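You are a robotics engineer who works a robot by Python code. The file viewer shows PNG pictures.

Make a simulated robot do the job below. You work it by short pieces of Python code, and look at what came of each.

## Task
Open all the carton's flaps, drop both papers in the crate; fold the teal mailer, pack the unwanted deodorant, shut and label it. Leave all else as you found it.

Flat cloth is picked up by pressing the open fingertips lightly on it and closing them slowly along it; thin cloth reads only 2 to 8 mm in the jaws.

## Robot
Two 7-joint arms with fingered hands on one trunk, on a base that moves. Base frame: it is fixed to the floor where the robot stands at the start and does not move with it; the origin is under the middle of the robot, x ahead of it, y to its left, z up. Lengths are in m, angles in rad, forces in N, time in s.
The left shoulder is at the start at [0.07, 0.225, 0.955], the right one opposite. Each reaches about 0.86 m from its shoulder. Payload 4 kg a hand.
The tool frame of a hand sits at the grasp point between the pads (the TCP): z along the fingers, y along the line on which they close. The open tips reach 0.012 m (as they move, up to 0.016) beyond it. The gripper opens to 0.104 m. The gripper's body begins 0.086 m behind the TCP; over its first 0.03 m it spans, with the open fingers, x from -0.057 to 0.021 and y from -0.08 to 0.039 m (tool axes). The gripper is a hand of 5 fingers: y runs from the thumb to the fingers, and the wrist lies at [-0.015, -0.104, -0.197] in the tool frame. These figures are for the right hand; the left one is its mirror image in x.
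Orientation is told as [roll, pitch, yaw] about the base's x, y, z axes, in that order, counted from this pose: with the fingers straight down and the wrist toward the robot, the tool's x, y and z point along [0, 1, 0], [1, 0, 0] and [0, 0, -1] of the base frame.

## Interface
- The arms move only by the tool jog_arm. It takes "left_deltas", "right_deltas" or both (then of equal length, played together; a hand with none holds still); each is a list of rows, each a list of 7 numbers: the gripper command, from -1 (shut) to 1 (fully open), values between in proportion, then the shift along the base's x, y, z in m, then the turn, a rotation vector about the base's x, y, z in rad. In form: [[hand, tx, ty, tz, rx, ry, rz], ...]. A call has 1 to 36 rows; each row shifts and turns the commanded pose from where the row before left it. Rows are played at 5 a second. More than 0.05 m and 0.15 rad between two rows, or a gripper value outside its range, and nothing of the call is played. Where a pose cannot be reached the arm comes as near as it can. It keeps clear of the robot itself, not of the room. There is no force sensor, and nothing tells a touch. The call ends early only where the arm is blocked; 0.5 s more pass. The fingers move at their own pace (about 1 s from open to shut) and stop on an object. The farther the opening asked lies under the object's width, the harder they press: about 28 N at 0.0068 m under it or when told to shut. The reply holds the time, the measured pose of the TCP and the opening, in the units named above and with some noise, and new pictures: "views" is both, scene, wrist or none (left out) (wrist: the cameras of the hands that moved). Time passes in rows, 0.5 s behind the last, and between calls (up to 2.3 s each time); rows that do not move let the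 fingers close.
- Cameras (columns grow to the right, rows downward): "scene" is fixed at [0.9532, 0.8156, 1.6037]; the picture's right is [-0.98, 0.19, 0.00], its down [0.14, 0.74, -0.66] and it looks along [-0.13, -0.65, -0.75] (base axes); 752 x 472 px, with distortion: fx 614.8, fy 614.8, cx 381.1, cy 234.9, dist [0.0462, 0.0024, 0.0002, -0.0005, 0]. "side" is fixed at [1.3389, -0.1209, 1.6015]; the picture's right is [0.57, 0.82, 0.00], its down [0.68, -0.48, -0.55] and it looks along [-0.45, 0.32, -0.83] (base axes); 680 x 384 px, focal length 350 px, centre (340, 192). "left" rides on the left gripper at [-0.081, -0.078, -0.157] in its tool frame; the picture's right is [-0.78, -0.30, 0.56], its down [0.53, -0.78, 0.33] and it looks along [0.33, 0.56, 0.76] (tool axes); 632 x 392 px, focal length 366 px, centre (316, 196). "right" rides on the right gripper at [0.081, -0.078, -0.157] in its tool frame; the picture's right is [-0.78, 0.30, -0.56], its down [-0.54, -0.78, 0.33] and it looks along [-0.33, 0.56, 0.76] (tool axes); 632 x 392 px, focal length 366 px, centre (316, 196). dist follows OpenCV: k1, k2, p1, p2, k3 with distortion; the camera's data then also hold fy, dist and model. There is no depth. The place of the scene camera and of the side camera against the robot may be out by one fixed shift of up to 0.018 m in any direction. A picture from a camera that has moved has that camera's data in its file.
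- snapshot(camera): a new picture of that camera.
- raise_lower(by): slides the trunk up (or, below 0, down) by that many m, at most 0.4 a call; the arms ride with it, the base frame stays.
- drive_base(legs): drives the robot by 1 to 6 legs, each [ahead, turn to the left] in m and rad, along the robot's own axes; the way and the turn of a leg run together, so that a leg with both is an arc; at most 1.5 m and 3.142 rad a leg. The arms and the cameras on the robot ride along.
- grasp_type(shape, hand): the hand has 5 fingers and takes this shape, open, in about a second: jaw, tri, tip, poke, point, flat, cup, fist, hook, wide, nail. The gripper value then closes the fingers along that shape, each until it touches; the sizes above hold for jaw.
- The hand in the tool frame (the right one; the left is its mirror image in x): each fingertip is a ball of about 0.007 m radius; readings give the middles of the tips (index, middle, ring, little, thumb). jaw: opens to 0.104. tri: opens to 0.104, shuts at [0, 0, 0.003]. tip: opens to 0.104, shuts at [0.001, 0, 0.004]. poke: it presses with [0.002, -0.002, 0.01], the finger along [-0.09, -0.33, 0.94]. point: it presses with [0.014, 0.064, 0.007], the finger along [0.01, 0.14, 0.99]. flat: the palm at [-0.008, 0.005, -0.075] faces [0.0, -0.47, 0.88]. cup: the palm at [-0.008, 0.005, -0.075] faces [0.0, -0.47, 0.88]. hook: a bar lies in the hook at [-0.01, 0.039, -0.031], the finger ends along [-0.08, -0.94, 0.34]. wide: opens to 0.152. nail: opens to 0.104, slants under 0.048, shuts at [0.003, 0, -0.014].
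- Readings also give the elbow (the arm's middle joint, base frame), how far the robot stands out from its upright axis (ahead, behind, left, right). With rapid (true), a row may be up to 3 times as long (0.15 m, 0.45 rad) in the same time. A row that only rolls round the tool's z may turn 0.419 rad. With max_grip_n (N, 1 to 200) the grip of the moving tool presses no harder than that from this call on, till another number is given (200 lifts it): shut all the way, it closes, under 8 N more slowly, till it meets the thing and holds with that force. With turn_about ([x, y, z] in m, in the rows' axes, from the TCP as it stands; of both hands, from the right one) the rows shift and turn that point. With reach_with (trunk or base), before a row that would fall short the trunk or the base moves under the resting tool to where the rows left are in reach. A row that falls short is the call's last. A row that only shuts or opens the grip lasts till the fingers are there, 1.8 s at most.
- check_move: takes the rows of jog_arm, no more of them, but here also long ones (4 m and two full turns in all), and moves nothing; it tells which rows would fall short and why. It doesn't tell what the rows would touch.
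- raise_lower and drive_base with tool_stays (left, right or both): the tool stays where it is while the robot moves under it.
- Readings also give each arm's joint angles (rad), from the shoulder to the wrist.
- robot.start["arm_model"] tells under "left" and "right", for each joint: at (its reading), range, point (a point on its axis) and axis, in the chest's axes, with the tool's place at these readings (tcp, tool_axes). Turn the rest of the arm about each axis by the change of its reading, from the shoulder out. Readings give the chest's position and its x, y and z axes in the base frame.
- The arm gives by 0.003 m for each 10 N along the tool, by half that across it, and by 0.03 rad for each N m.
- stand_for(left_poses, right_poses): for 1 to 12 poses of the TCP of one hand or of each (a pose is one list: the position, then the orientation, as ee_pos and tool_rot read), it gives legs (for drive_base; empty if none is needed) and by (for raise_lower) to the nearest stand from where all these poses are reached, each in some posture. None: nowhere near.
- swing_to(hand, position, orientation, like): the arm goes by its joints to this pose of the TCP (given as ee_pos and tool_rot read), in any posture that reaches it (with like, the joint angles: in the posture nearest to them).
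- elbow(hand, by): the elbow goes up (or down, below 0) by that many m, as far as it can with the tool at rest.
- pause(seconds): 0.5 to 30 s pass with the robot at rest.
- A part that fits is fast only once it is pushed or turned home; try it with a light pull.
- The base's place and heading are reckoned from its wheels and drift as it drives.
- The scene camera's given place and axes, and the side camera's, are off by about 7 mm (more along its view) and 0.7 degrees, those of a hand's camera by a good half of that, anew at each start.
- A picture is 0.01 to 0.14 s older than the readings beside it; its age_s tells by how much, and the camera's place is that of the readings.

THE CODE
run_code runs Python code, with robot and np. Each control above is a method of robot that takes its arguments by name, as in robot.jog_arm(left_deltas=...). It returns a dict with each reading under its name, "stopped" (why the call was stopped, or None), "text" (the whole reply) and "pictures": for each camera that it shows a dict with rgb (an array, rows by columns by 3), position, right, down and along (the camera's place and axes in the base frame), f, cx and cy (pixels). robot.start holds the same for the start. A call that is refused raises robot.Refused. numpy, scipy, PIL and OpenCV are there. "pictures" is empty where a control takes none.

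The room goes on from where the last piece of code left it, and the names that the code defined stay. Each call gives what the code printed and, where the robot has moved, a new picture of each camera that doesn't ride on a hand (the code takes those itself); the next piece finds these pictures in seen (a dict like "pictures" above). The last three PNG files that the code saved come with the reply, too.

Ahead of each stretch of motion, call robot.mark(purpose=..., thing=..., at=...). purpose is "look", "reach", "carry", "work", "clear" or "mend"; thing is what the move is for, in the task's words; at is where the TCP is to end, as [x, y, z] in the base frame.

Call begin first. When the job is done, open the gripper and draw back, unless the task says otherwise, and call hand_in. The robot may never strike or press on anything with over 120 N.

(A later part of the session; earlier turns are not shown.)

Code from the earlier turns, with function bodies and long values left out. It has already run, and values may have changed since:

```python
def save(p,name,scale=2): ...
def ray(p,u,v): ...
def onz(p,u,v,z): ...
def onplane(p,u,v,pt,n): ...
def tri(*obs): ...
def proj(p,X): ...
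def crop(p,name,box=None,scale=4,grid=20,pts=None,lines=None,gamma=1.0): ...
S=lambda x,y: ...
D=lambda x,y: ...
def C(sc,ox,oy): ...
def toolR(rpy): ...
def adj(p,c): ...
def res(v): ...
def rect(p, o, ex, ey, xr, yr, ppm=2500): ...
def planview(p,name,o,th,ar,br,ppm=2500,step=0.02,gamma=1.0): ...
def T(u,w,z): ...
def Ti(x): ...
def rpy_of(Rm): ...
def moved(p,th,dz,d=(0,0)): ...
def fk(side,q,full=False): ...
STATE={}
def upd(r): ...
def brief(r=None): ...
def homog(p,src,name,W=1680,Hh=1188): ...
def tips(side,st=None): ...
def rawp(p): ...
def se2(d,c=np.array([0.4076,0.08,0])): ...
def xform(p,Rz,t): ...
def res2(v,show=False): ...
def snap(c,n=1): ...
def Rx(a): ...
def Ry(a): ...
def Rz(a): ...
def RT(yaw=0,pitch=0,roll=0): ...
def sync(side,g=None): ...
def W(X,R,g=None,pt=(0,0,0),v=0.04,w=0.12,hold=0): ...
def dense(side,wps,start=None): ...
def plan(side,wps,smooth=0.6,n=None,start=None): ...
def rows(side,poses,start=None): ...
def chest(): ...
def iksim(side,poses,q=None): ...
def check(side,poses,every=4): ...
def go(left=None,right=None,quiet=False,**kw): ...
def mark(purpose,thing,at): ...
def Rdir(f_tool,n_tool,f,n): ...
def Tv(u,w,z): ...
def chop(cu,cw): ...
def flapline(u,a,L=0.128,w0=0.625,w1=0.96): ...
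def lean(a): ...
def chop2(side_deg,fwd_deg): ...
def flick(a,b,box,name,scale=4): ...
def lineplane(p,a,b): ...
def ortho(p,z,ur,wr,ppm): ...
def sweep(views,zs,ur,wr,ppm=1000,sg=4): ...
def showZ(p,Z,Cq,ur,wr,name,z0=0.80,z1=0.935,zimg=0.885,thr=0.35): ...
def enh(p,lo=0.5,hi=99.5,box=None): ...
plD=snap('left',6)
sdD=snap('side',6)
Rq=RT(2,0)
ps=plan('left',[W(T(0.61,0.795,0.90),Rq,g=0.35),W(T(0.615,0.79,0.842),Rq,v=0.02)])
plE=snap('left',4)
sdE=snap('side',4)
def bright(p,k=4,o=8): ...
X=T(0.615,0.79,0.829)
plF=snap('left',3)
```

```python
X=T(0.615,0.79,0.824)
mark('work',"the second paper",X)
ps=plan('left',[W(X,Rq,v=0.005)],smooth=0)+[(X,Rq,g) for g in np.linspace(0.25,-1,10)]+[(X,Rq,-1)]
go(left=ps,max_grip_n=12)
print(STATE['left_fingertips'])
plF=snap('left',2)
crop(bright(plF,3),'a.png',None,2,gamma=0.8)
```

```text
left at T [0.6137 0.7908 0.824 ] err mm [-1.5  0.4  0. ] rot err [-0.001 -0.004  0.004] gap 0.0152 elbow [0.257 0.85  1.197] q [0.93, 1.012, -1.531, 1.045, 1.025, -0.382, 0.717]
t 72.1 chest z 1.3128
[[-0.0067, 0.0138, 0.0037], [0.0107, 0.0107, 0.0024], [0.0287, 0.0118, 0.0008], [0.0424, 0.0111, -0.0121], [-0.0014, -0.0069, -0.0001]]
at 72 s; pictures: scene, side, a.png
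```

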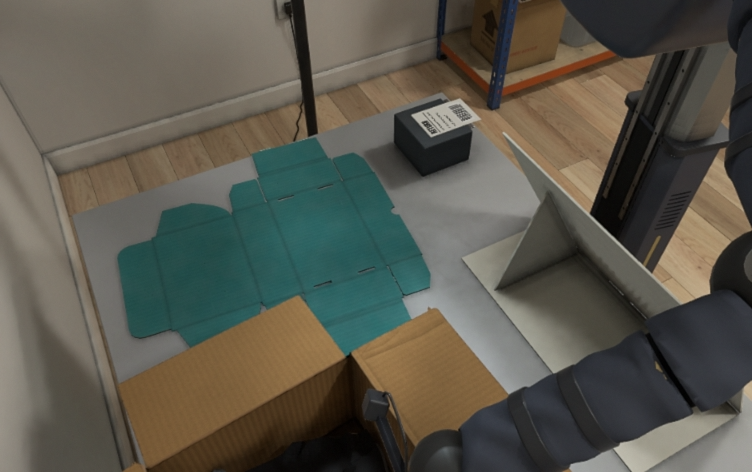

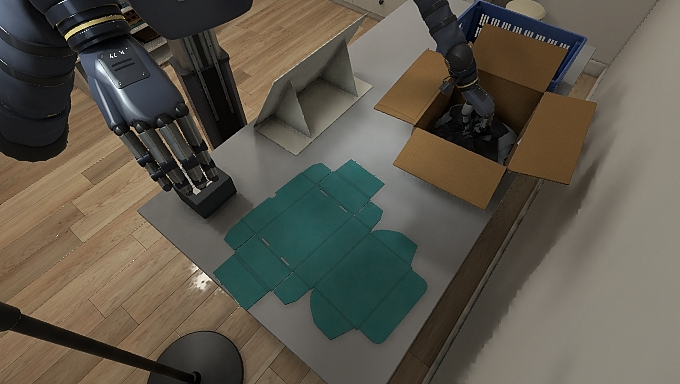

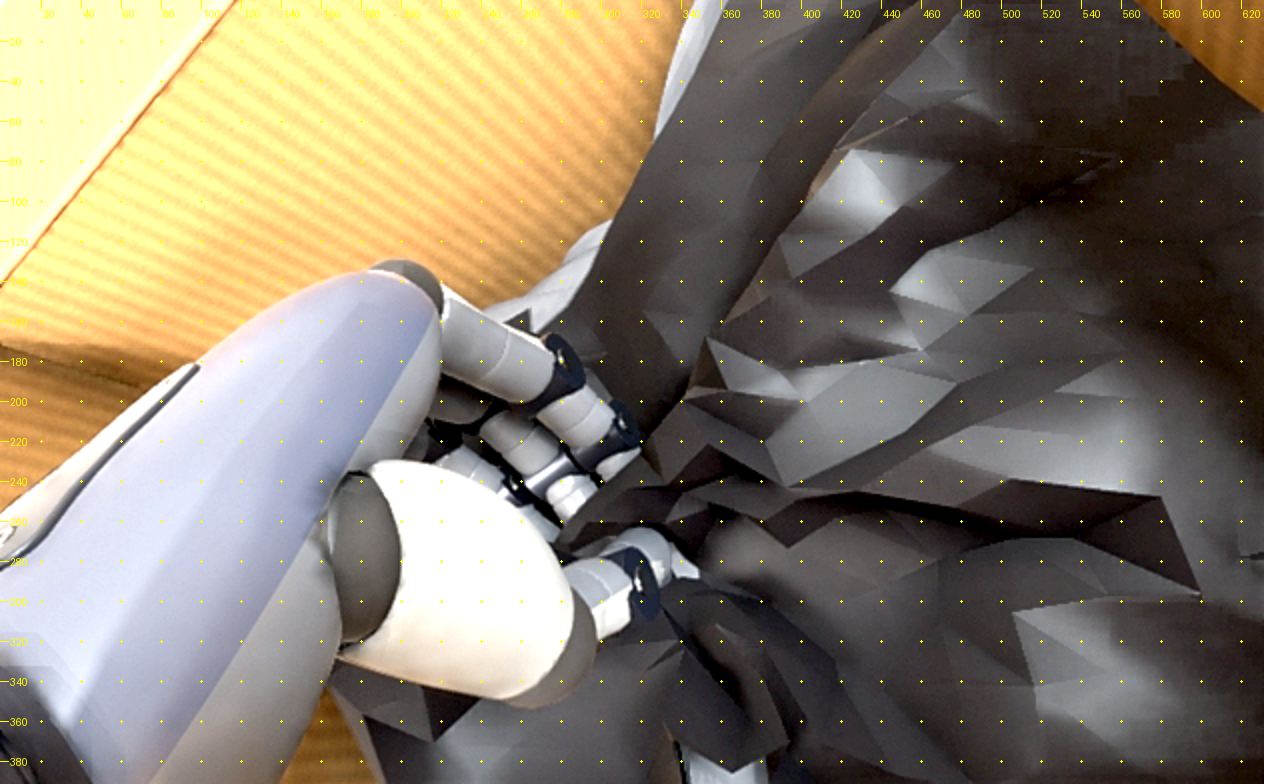

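```python
ps=plan('left',[W(T(0.615,0.79,0.85),Rq,v=0.01),W(T(0.612,0.79,0.93),Rq,v=0.02)])
mark('carry',"the second paper",T(0.537,1.168,0.97)); go(left=ps)
print(STATE['left_fingertips'])
pl=snap('left',1); sd=snap('side',3)
crop(pl,'a.png',None,2,gamma=0.45); crop(sd,'b.png',(400,40,560,190),7,gamma=0.5)
```

```text
left at T [0.6108 0.7911 0.9301] err mm [-1.5  0.7  0.1] rot err [-0.001 -0.003  0.004] gap 0.0082 elbow [0.234 0.889 1.251] q [1.072, 1.201, -1.478, 1.337, 1.042, -0.604, 0.703]
t 74.9 chest z 1.3168
[[-0.0063, 0.0118, 0.0045], [0.0111, 0.0086, 0.0021], [0.0276, 0.0062, -0.0005], [0.0427, 0.0087, -0.0119], [-0.0008, -0.0071, 0.0011]]
at 75 s; pictures: scene, side, a.png, b.png
```

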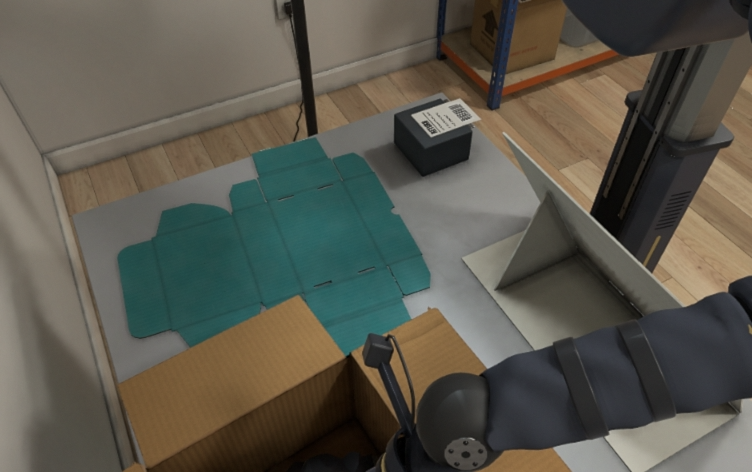

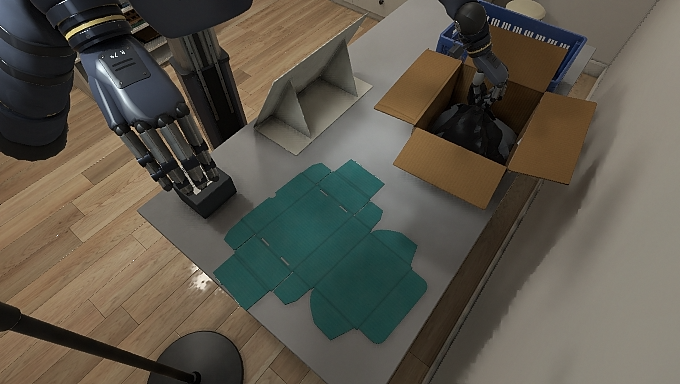

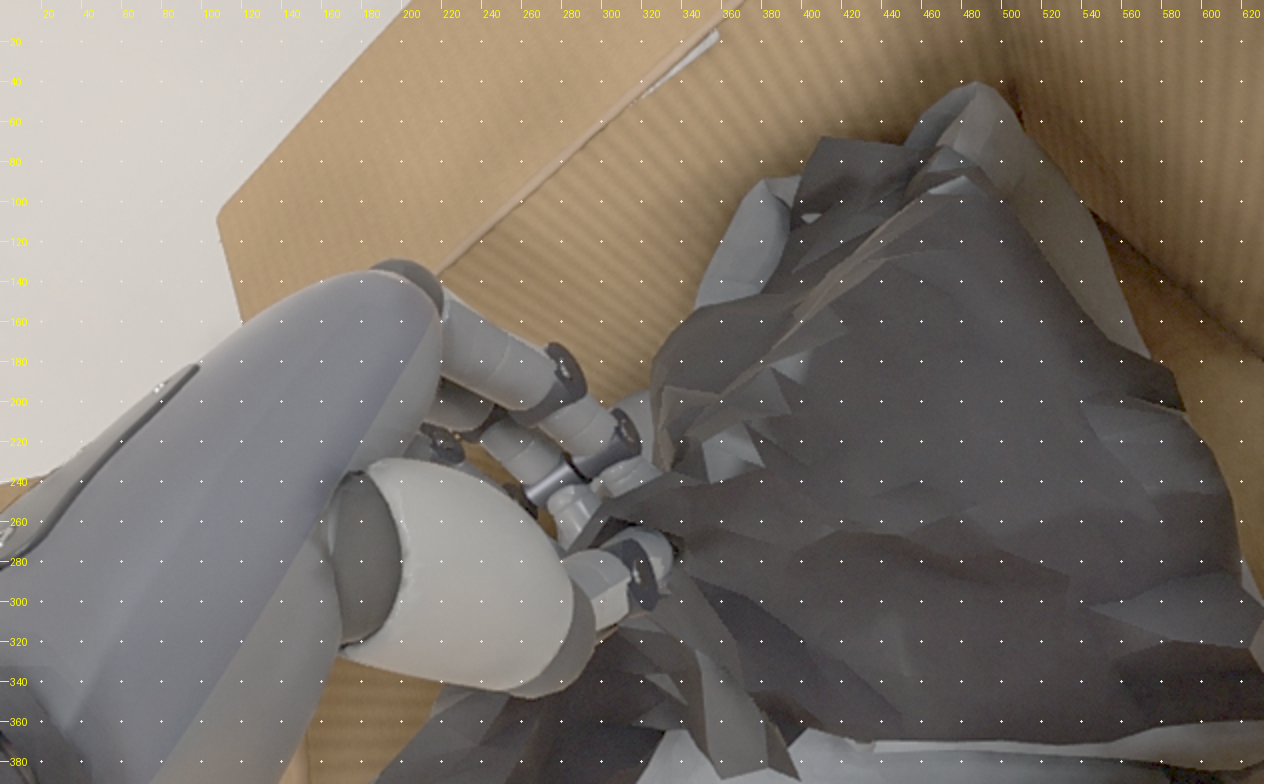

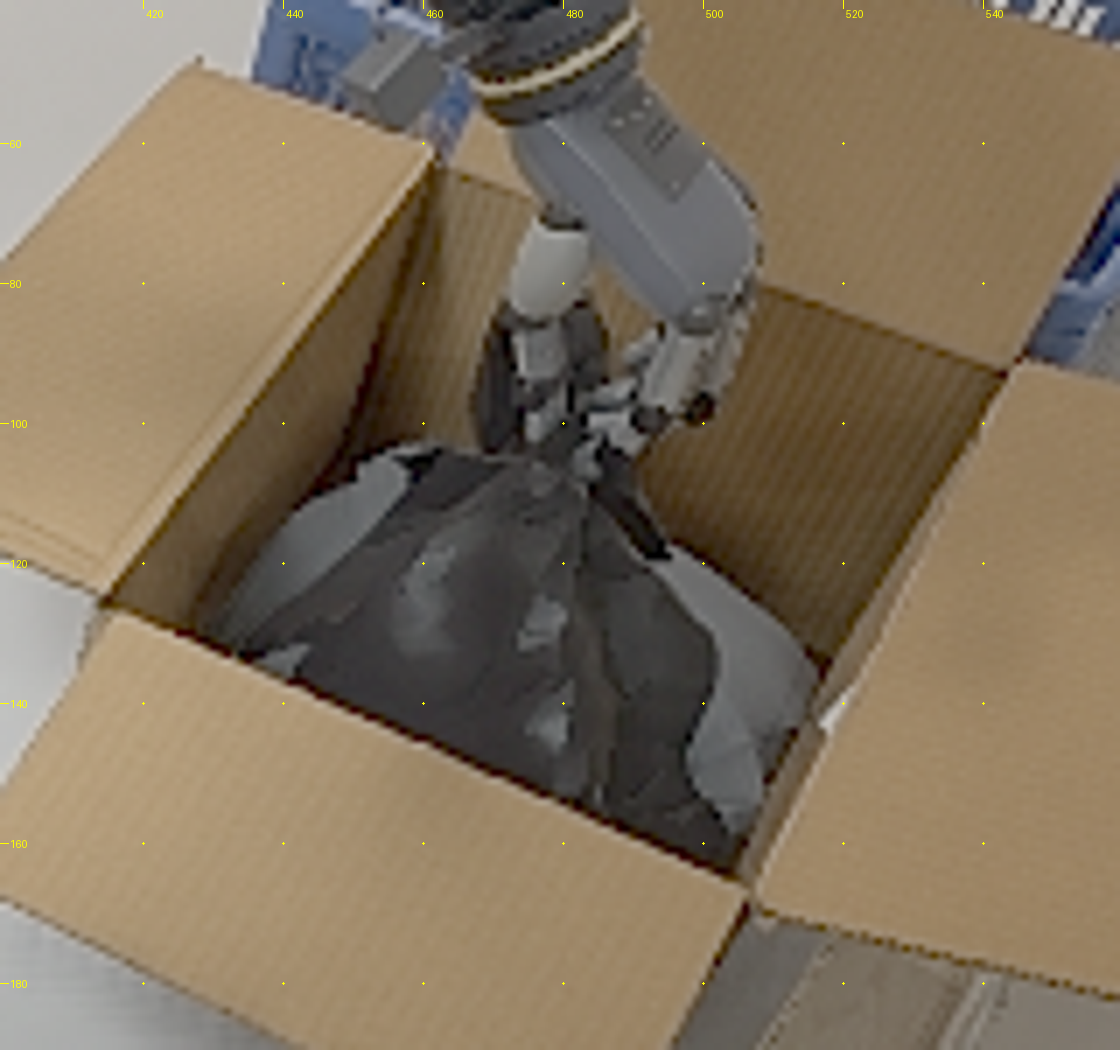

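```python
ps=plan('left',[W(T(0.607,0.795,1.03),Rq,v=0.02)]); go(left=ps)
print(STATE['left_fingertips'])
pl=snap('left',1); sd=snap('side',3)
crop(pl,'a.png',None,2,gamma=0.45); crop(sd,'b.png',(400,20,560,190),6.5,gamma=0.5)
```

```text
left at T [0.6062 0.7968 1.0299] err mm [-1.3  1.5 -0.1] rot err [-0.001 -0.003  0.004] gap 0.0046 elbow [0.211 0.907 1.284] q [1.201, 1.316, -1.379, 1.489, 1.14, -0.826, 0.6]
t 79.9 chest z 1.3168
[[-0.0051, 0.0116, 0.0041], [0.0113, 0.0076, 0.0026], [0.0286, 0.0046, 0.0004], [0.0434, 0.0071, -0.0123], [-0.0007, -0.0063, 0.002]]
at 80 s; pictures: scene, side, a.png, b.png
```

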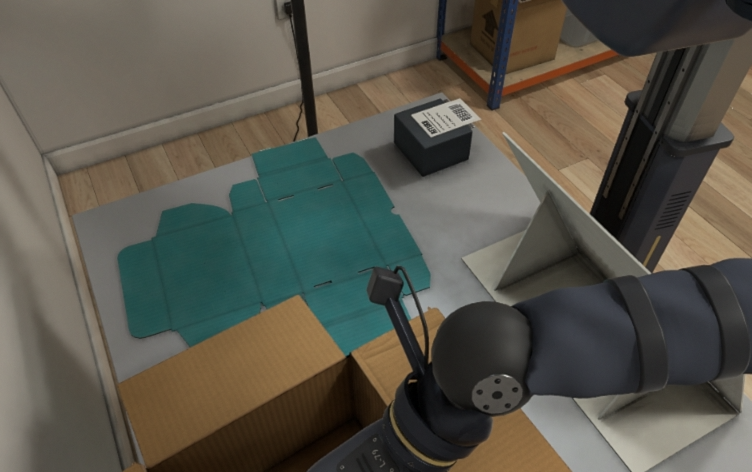

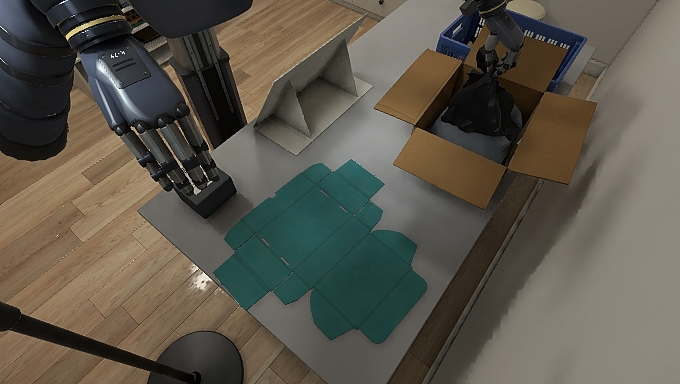

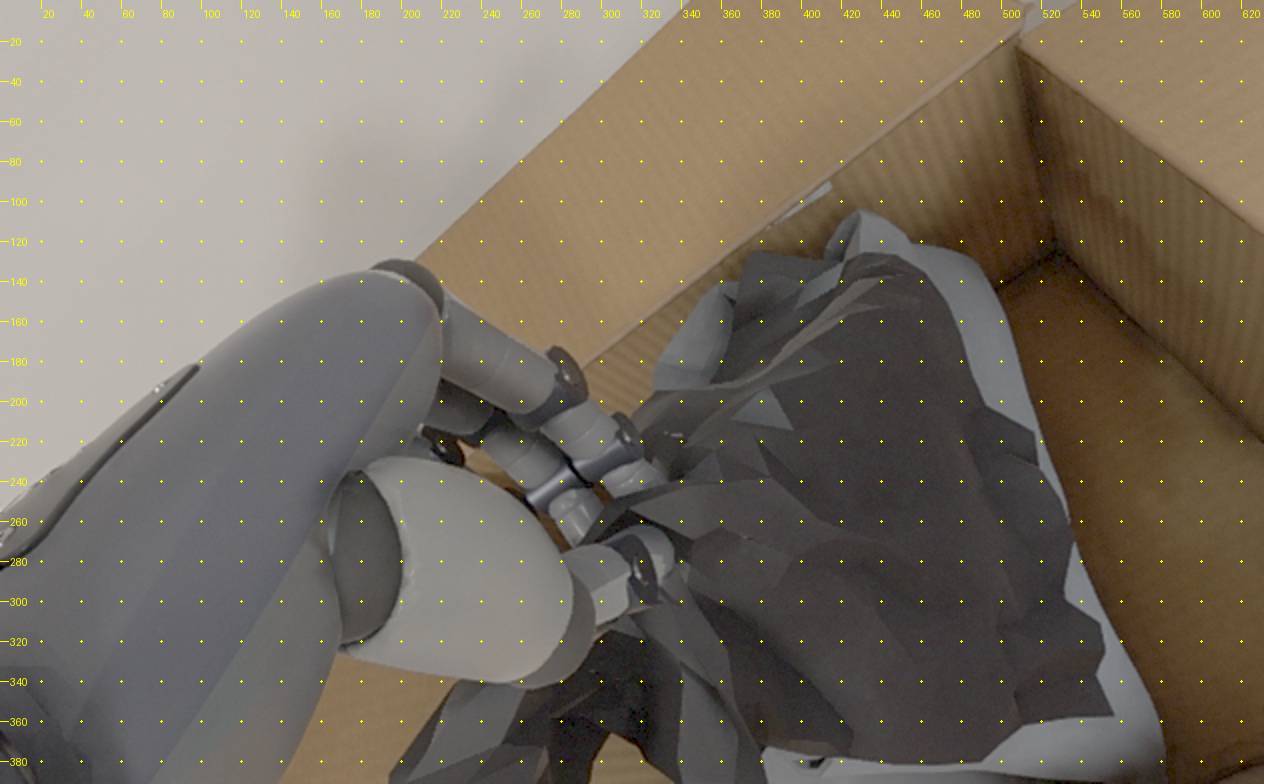

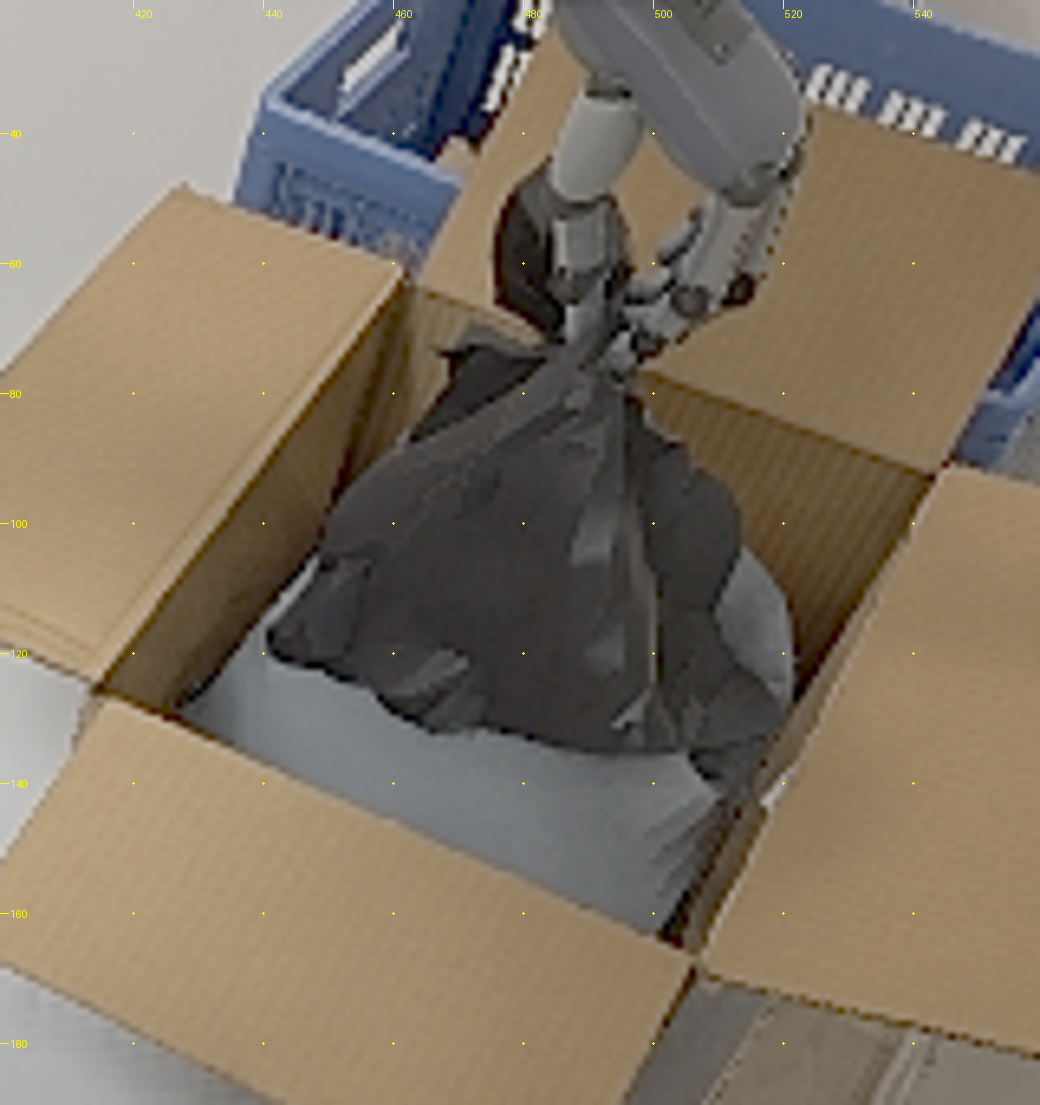

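```python
ps=plan('left',[W(T(0.60,0.80,1.15),RT(4,-5),v=0.022)]); go(left=ps)
print(STATE['left_fingertips'])
pl=snap('left',1); sd=snap('side',3)
crop(pl,'a.png',None,2,gamma=0.45); crop(sd,'b.png',(400,0,570,190),6,gamma=0.5)
```

```text
left at T [0.6002 0.8005 1.1504] err mm [0.  0.5 0.4] rot err [-0.005  0.003 -0.003] gap 0.0045 elbow [0.191 0.92  1.305] q [1.337, 1.407, -1.232, 1.625, 1.161, -1.049, 0.586]
t 84.6 chest z 1.3168
[[-0.0051, 0.0116, 0.0041], [0.0113, 0.007, 0.0025], [0.0282, 0.0043, -0.0001], [0.0427, 0.0055, -0.0123], [-0.0007, -0.0063, 0.002]]
at 85 s; pictures: scene, side, a.png, b.png
```

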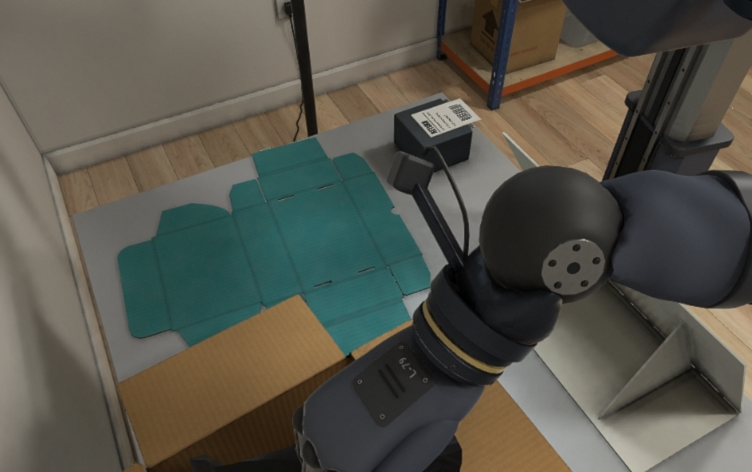

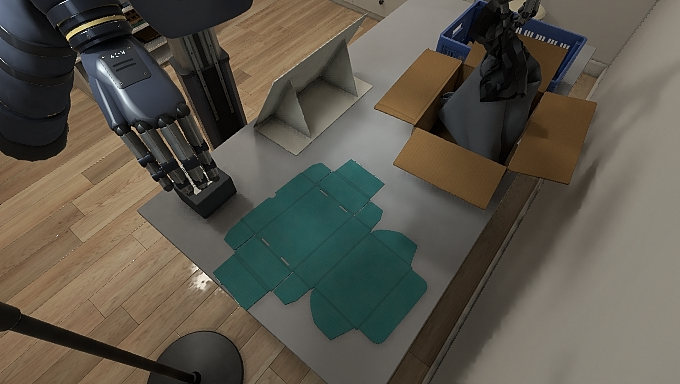

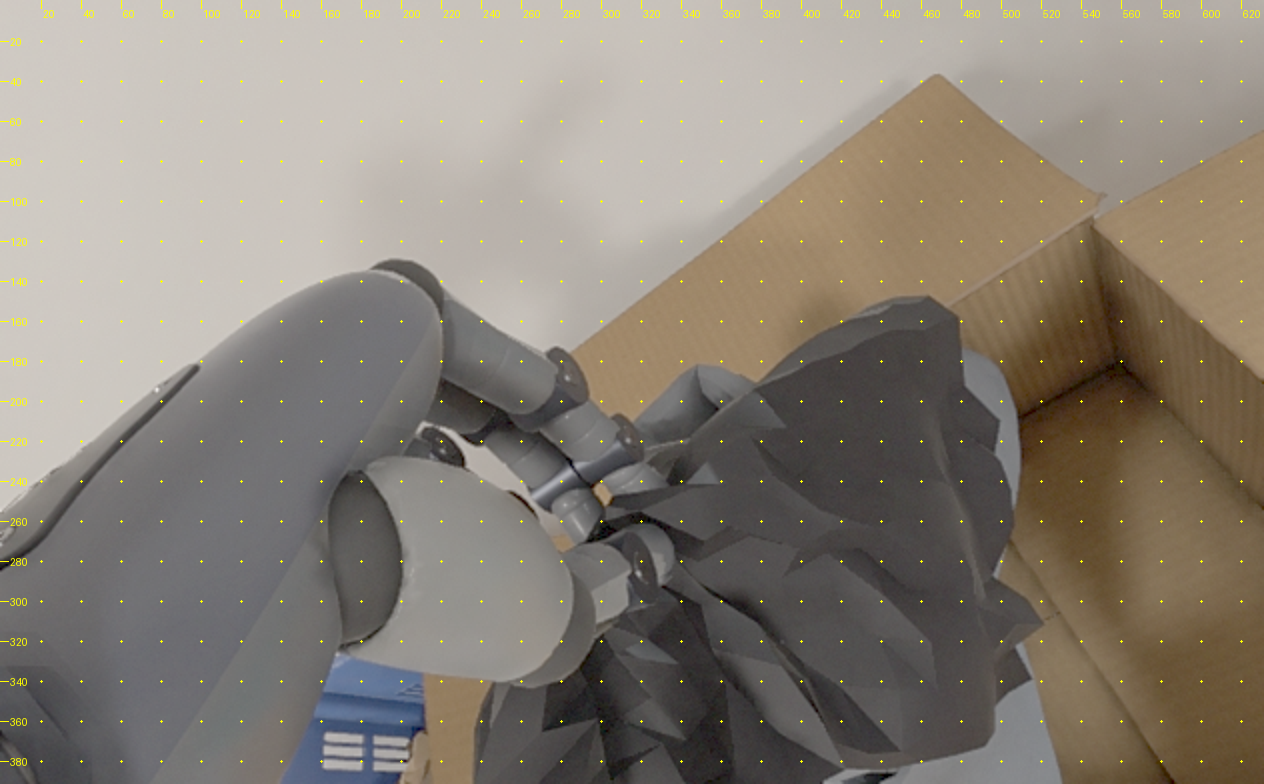

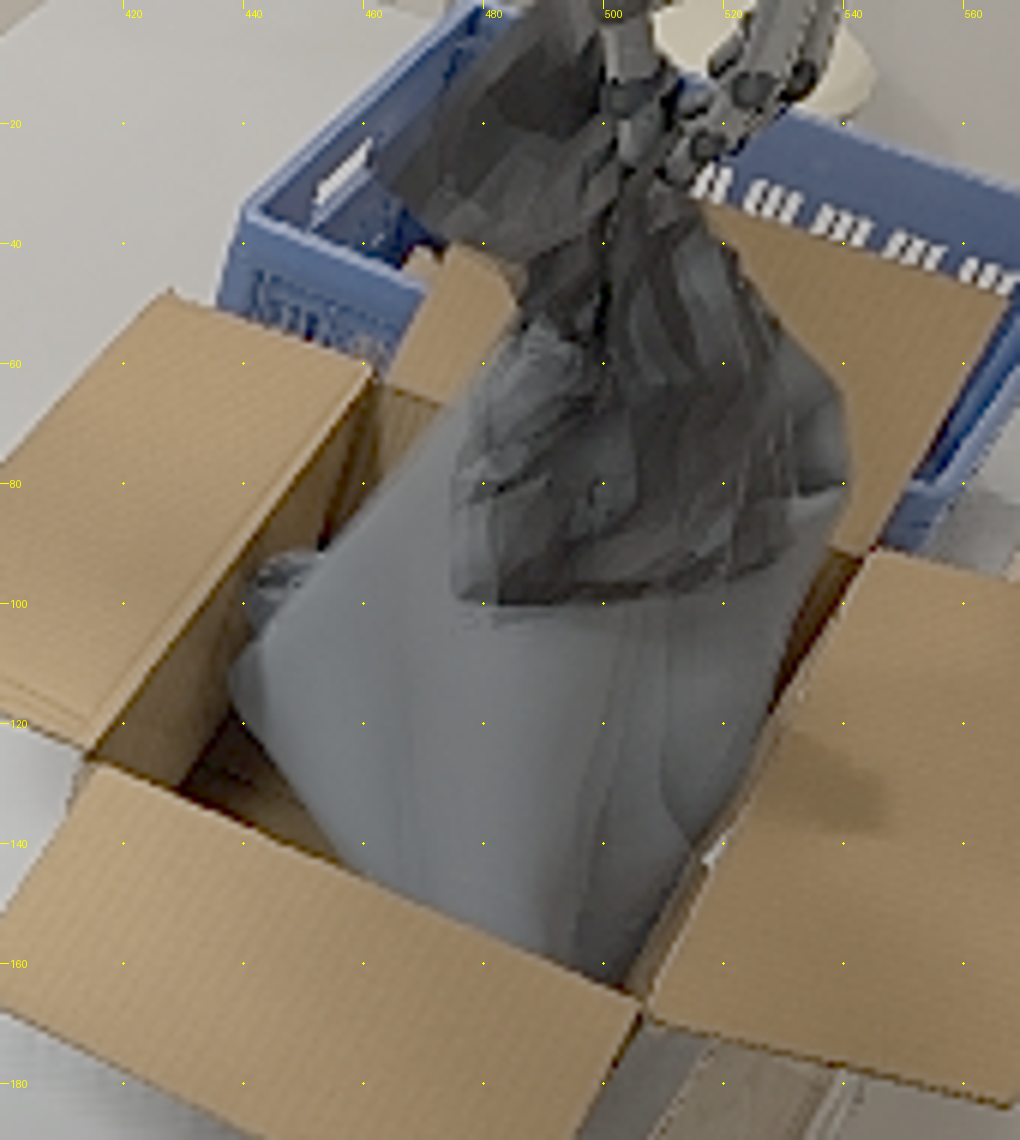

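```python
sd=snap('side',5); pl=snap('left',3); sc=snap('scene',2)
crop(sd,'a.png',(400,0,570,190),7,gamma=0.55); crop(pl,'b.png',(200,120,632,392),3,gamma=0.45)
pr=snap('right',1); crop(pr,'c.png',None,1.5,gamma=0.6)
```

```text
at 88 s; pictures: a.png, b.png, c.png
```

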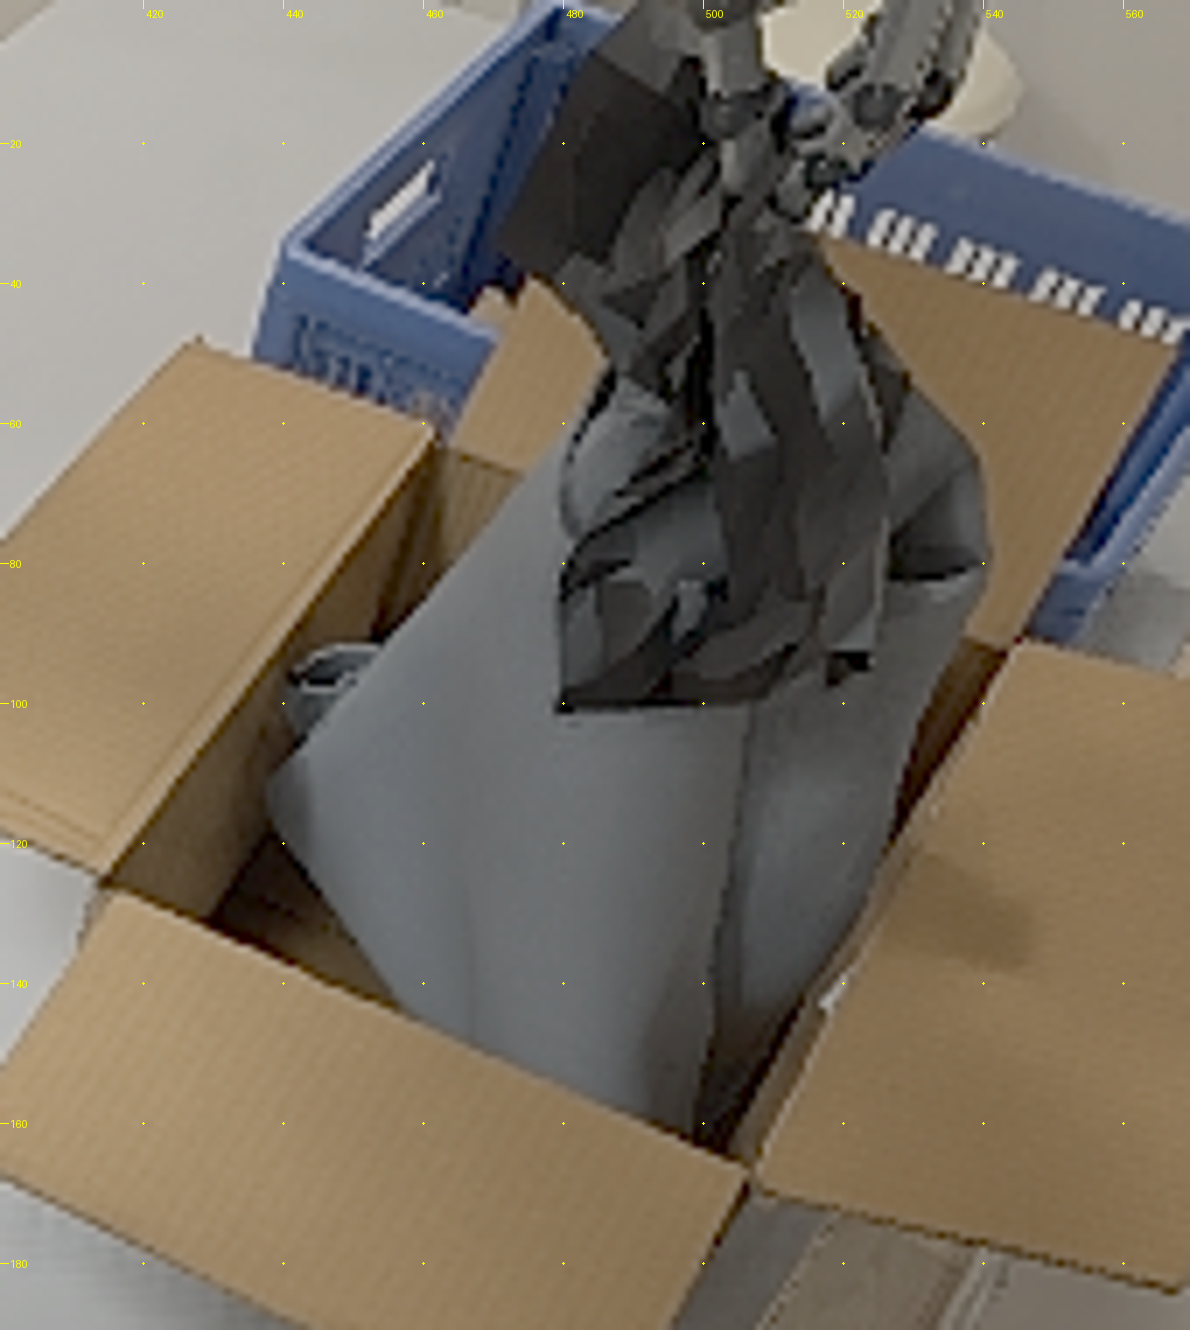

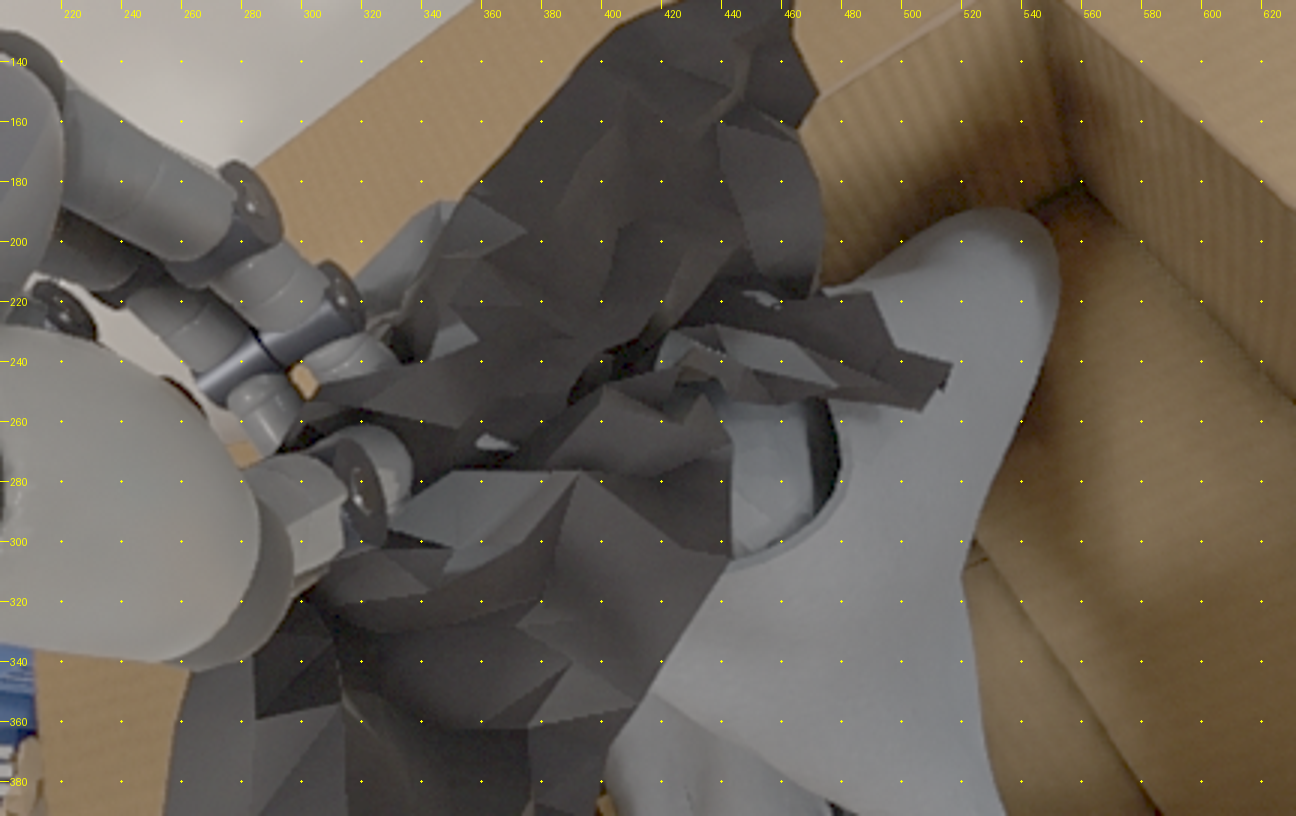

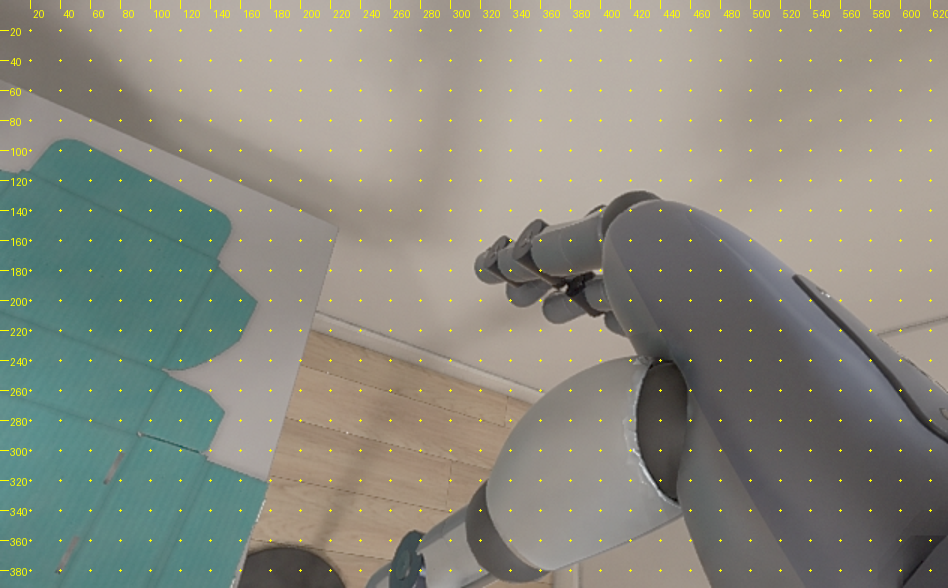

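```python
ps=plan('left',[W(T(0.61,0.79,1.02),Rq,v=0.018)])
mark('mend',"the T-shirt caught with the second paper",T(0.615,0.79,0.86)); go(left=ps)
pl=snap('left',1); sd=snap('side',1)
crop(pl,'a.png',None,2,gamma=0.45); crop(sd,'b.png',(400,20,560,190),6.5,gamma=0.5)
```

```text
left at T [0.609  0.7911 1.02  ] err mm [-1.3  0.7  0. ] rot err [ 0.004 -0.001 -0.   ] gap 0.0045 elbow [0.217 0.904 1.278] q [1.234, 1.299, -1.435, 1.477, 1.129, -0.81, 0.616]
t 90.4 chest z 1.3121
at 91 s; pictures: scene, side, a.png, b.png
```

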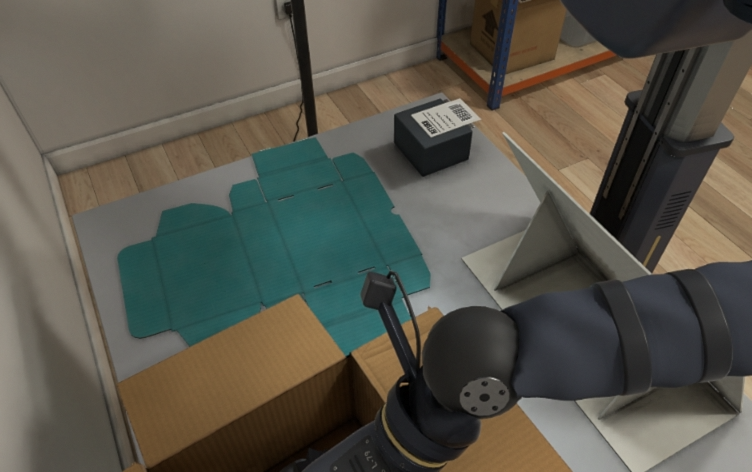

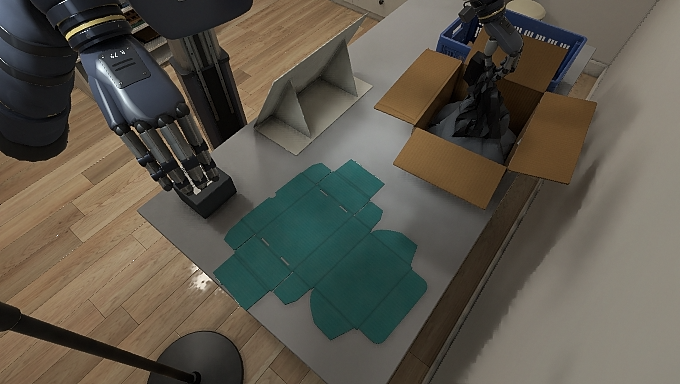

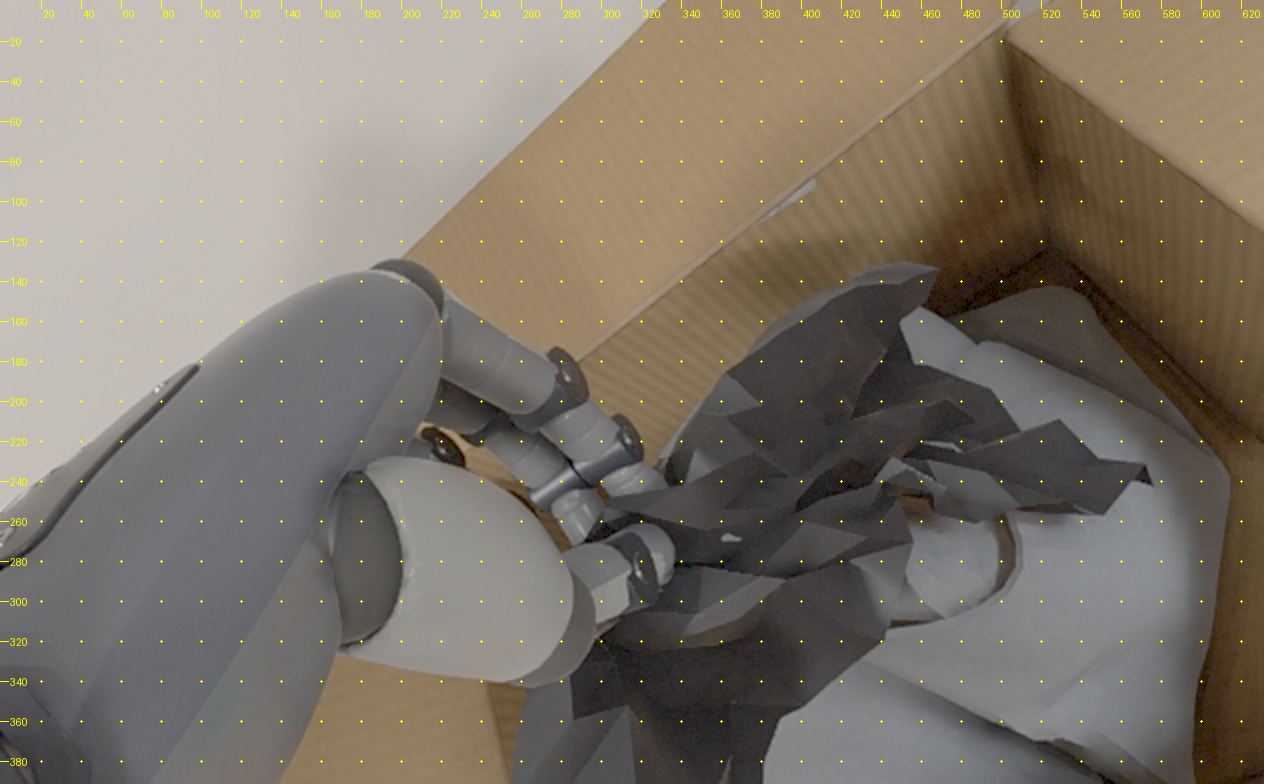

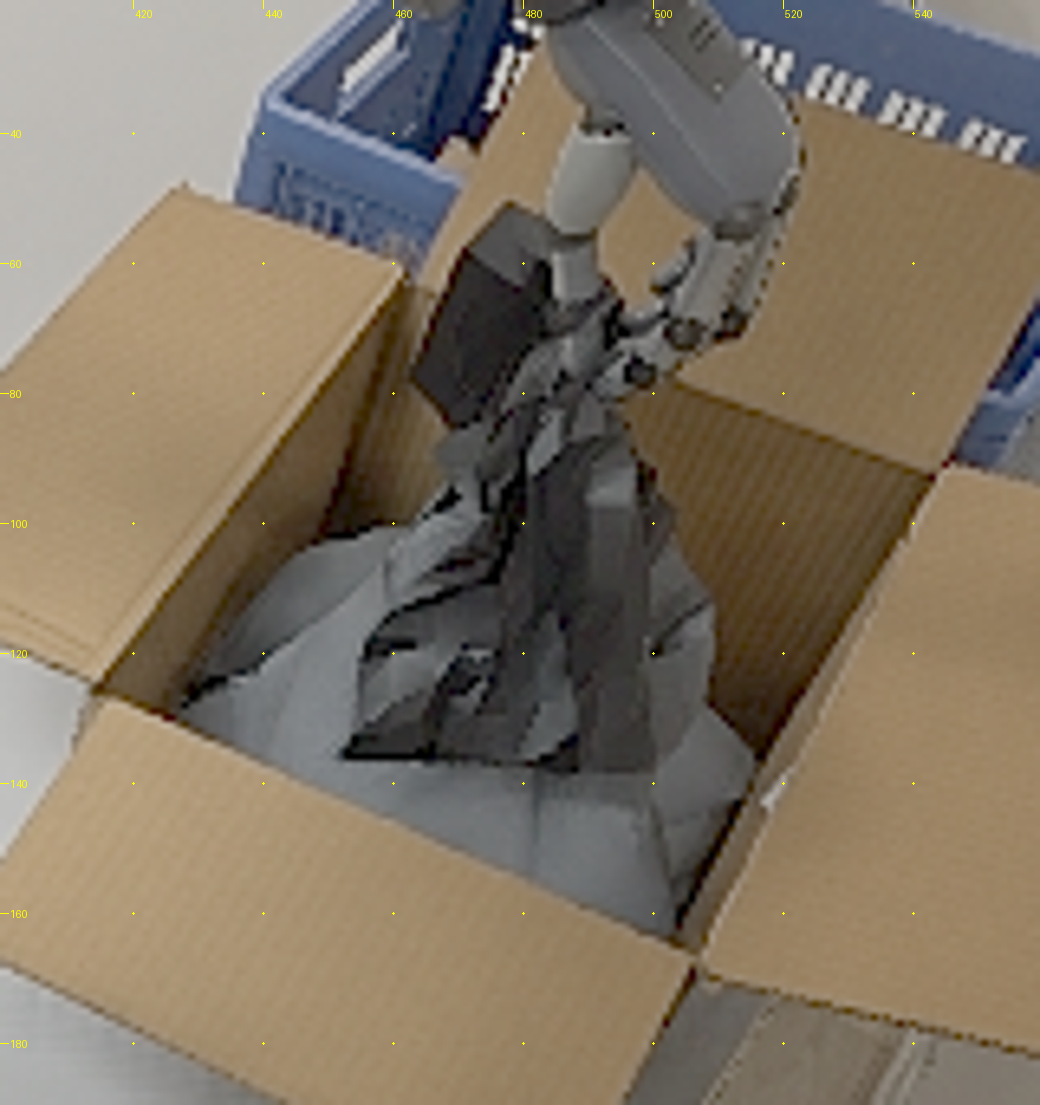

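```python
X=T(0.62,0.775,0.86)
ps=plan('left',[W(X,Rq,v=0.018)])
go(left=ps)
ps=[(X,Rq,-0.3)]+plan('left',[W(T(0.61,0.785,0.92),Rq,g=0.0,v=0.02),W(T(0.59,0.81,0.99),Rq,g=0.0,v=0.03)],start=(X,Rq,-0.3))
mark('mend',"the T-shirt caught with the second paper",ps[-1][0]); go(left=ps)
pl=snap('left',1); sd=snap('side',1)
crop(pl,'a.png',None,2,gamma=0.45); crop(sd,'b.png',(400,20,560,190),6.5,gamma=0.5)
```

```text
left at T [0.6195 0.7751 0.8606] err mm [-0.5  0.   0.6] rot err [-0.003 -0.    -0.   ] gap 0.0045 elbow [0.258 0.86  1.214] q [0.984, 1.051, -1.508, 1.152, 0.993, -0.482, 0.747]
t 95.1 chest z 1.3146
left at T [0.5889 0.8104 0.9904] err mm [-1.2  0.1  0.4] rot err [0.    0.002 0.003] gap 0.0507 elbow [0.2   0.911 1.277] q [1.115, 1.346, -1.407, 1.491, 1.117, -0.714, 0.621]
t 98.3 chest z 1.3146
at 99 s; pictures: scene, side, a.png, b.png
```

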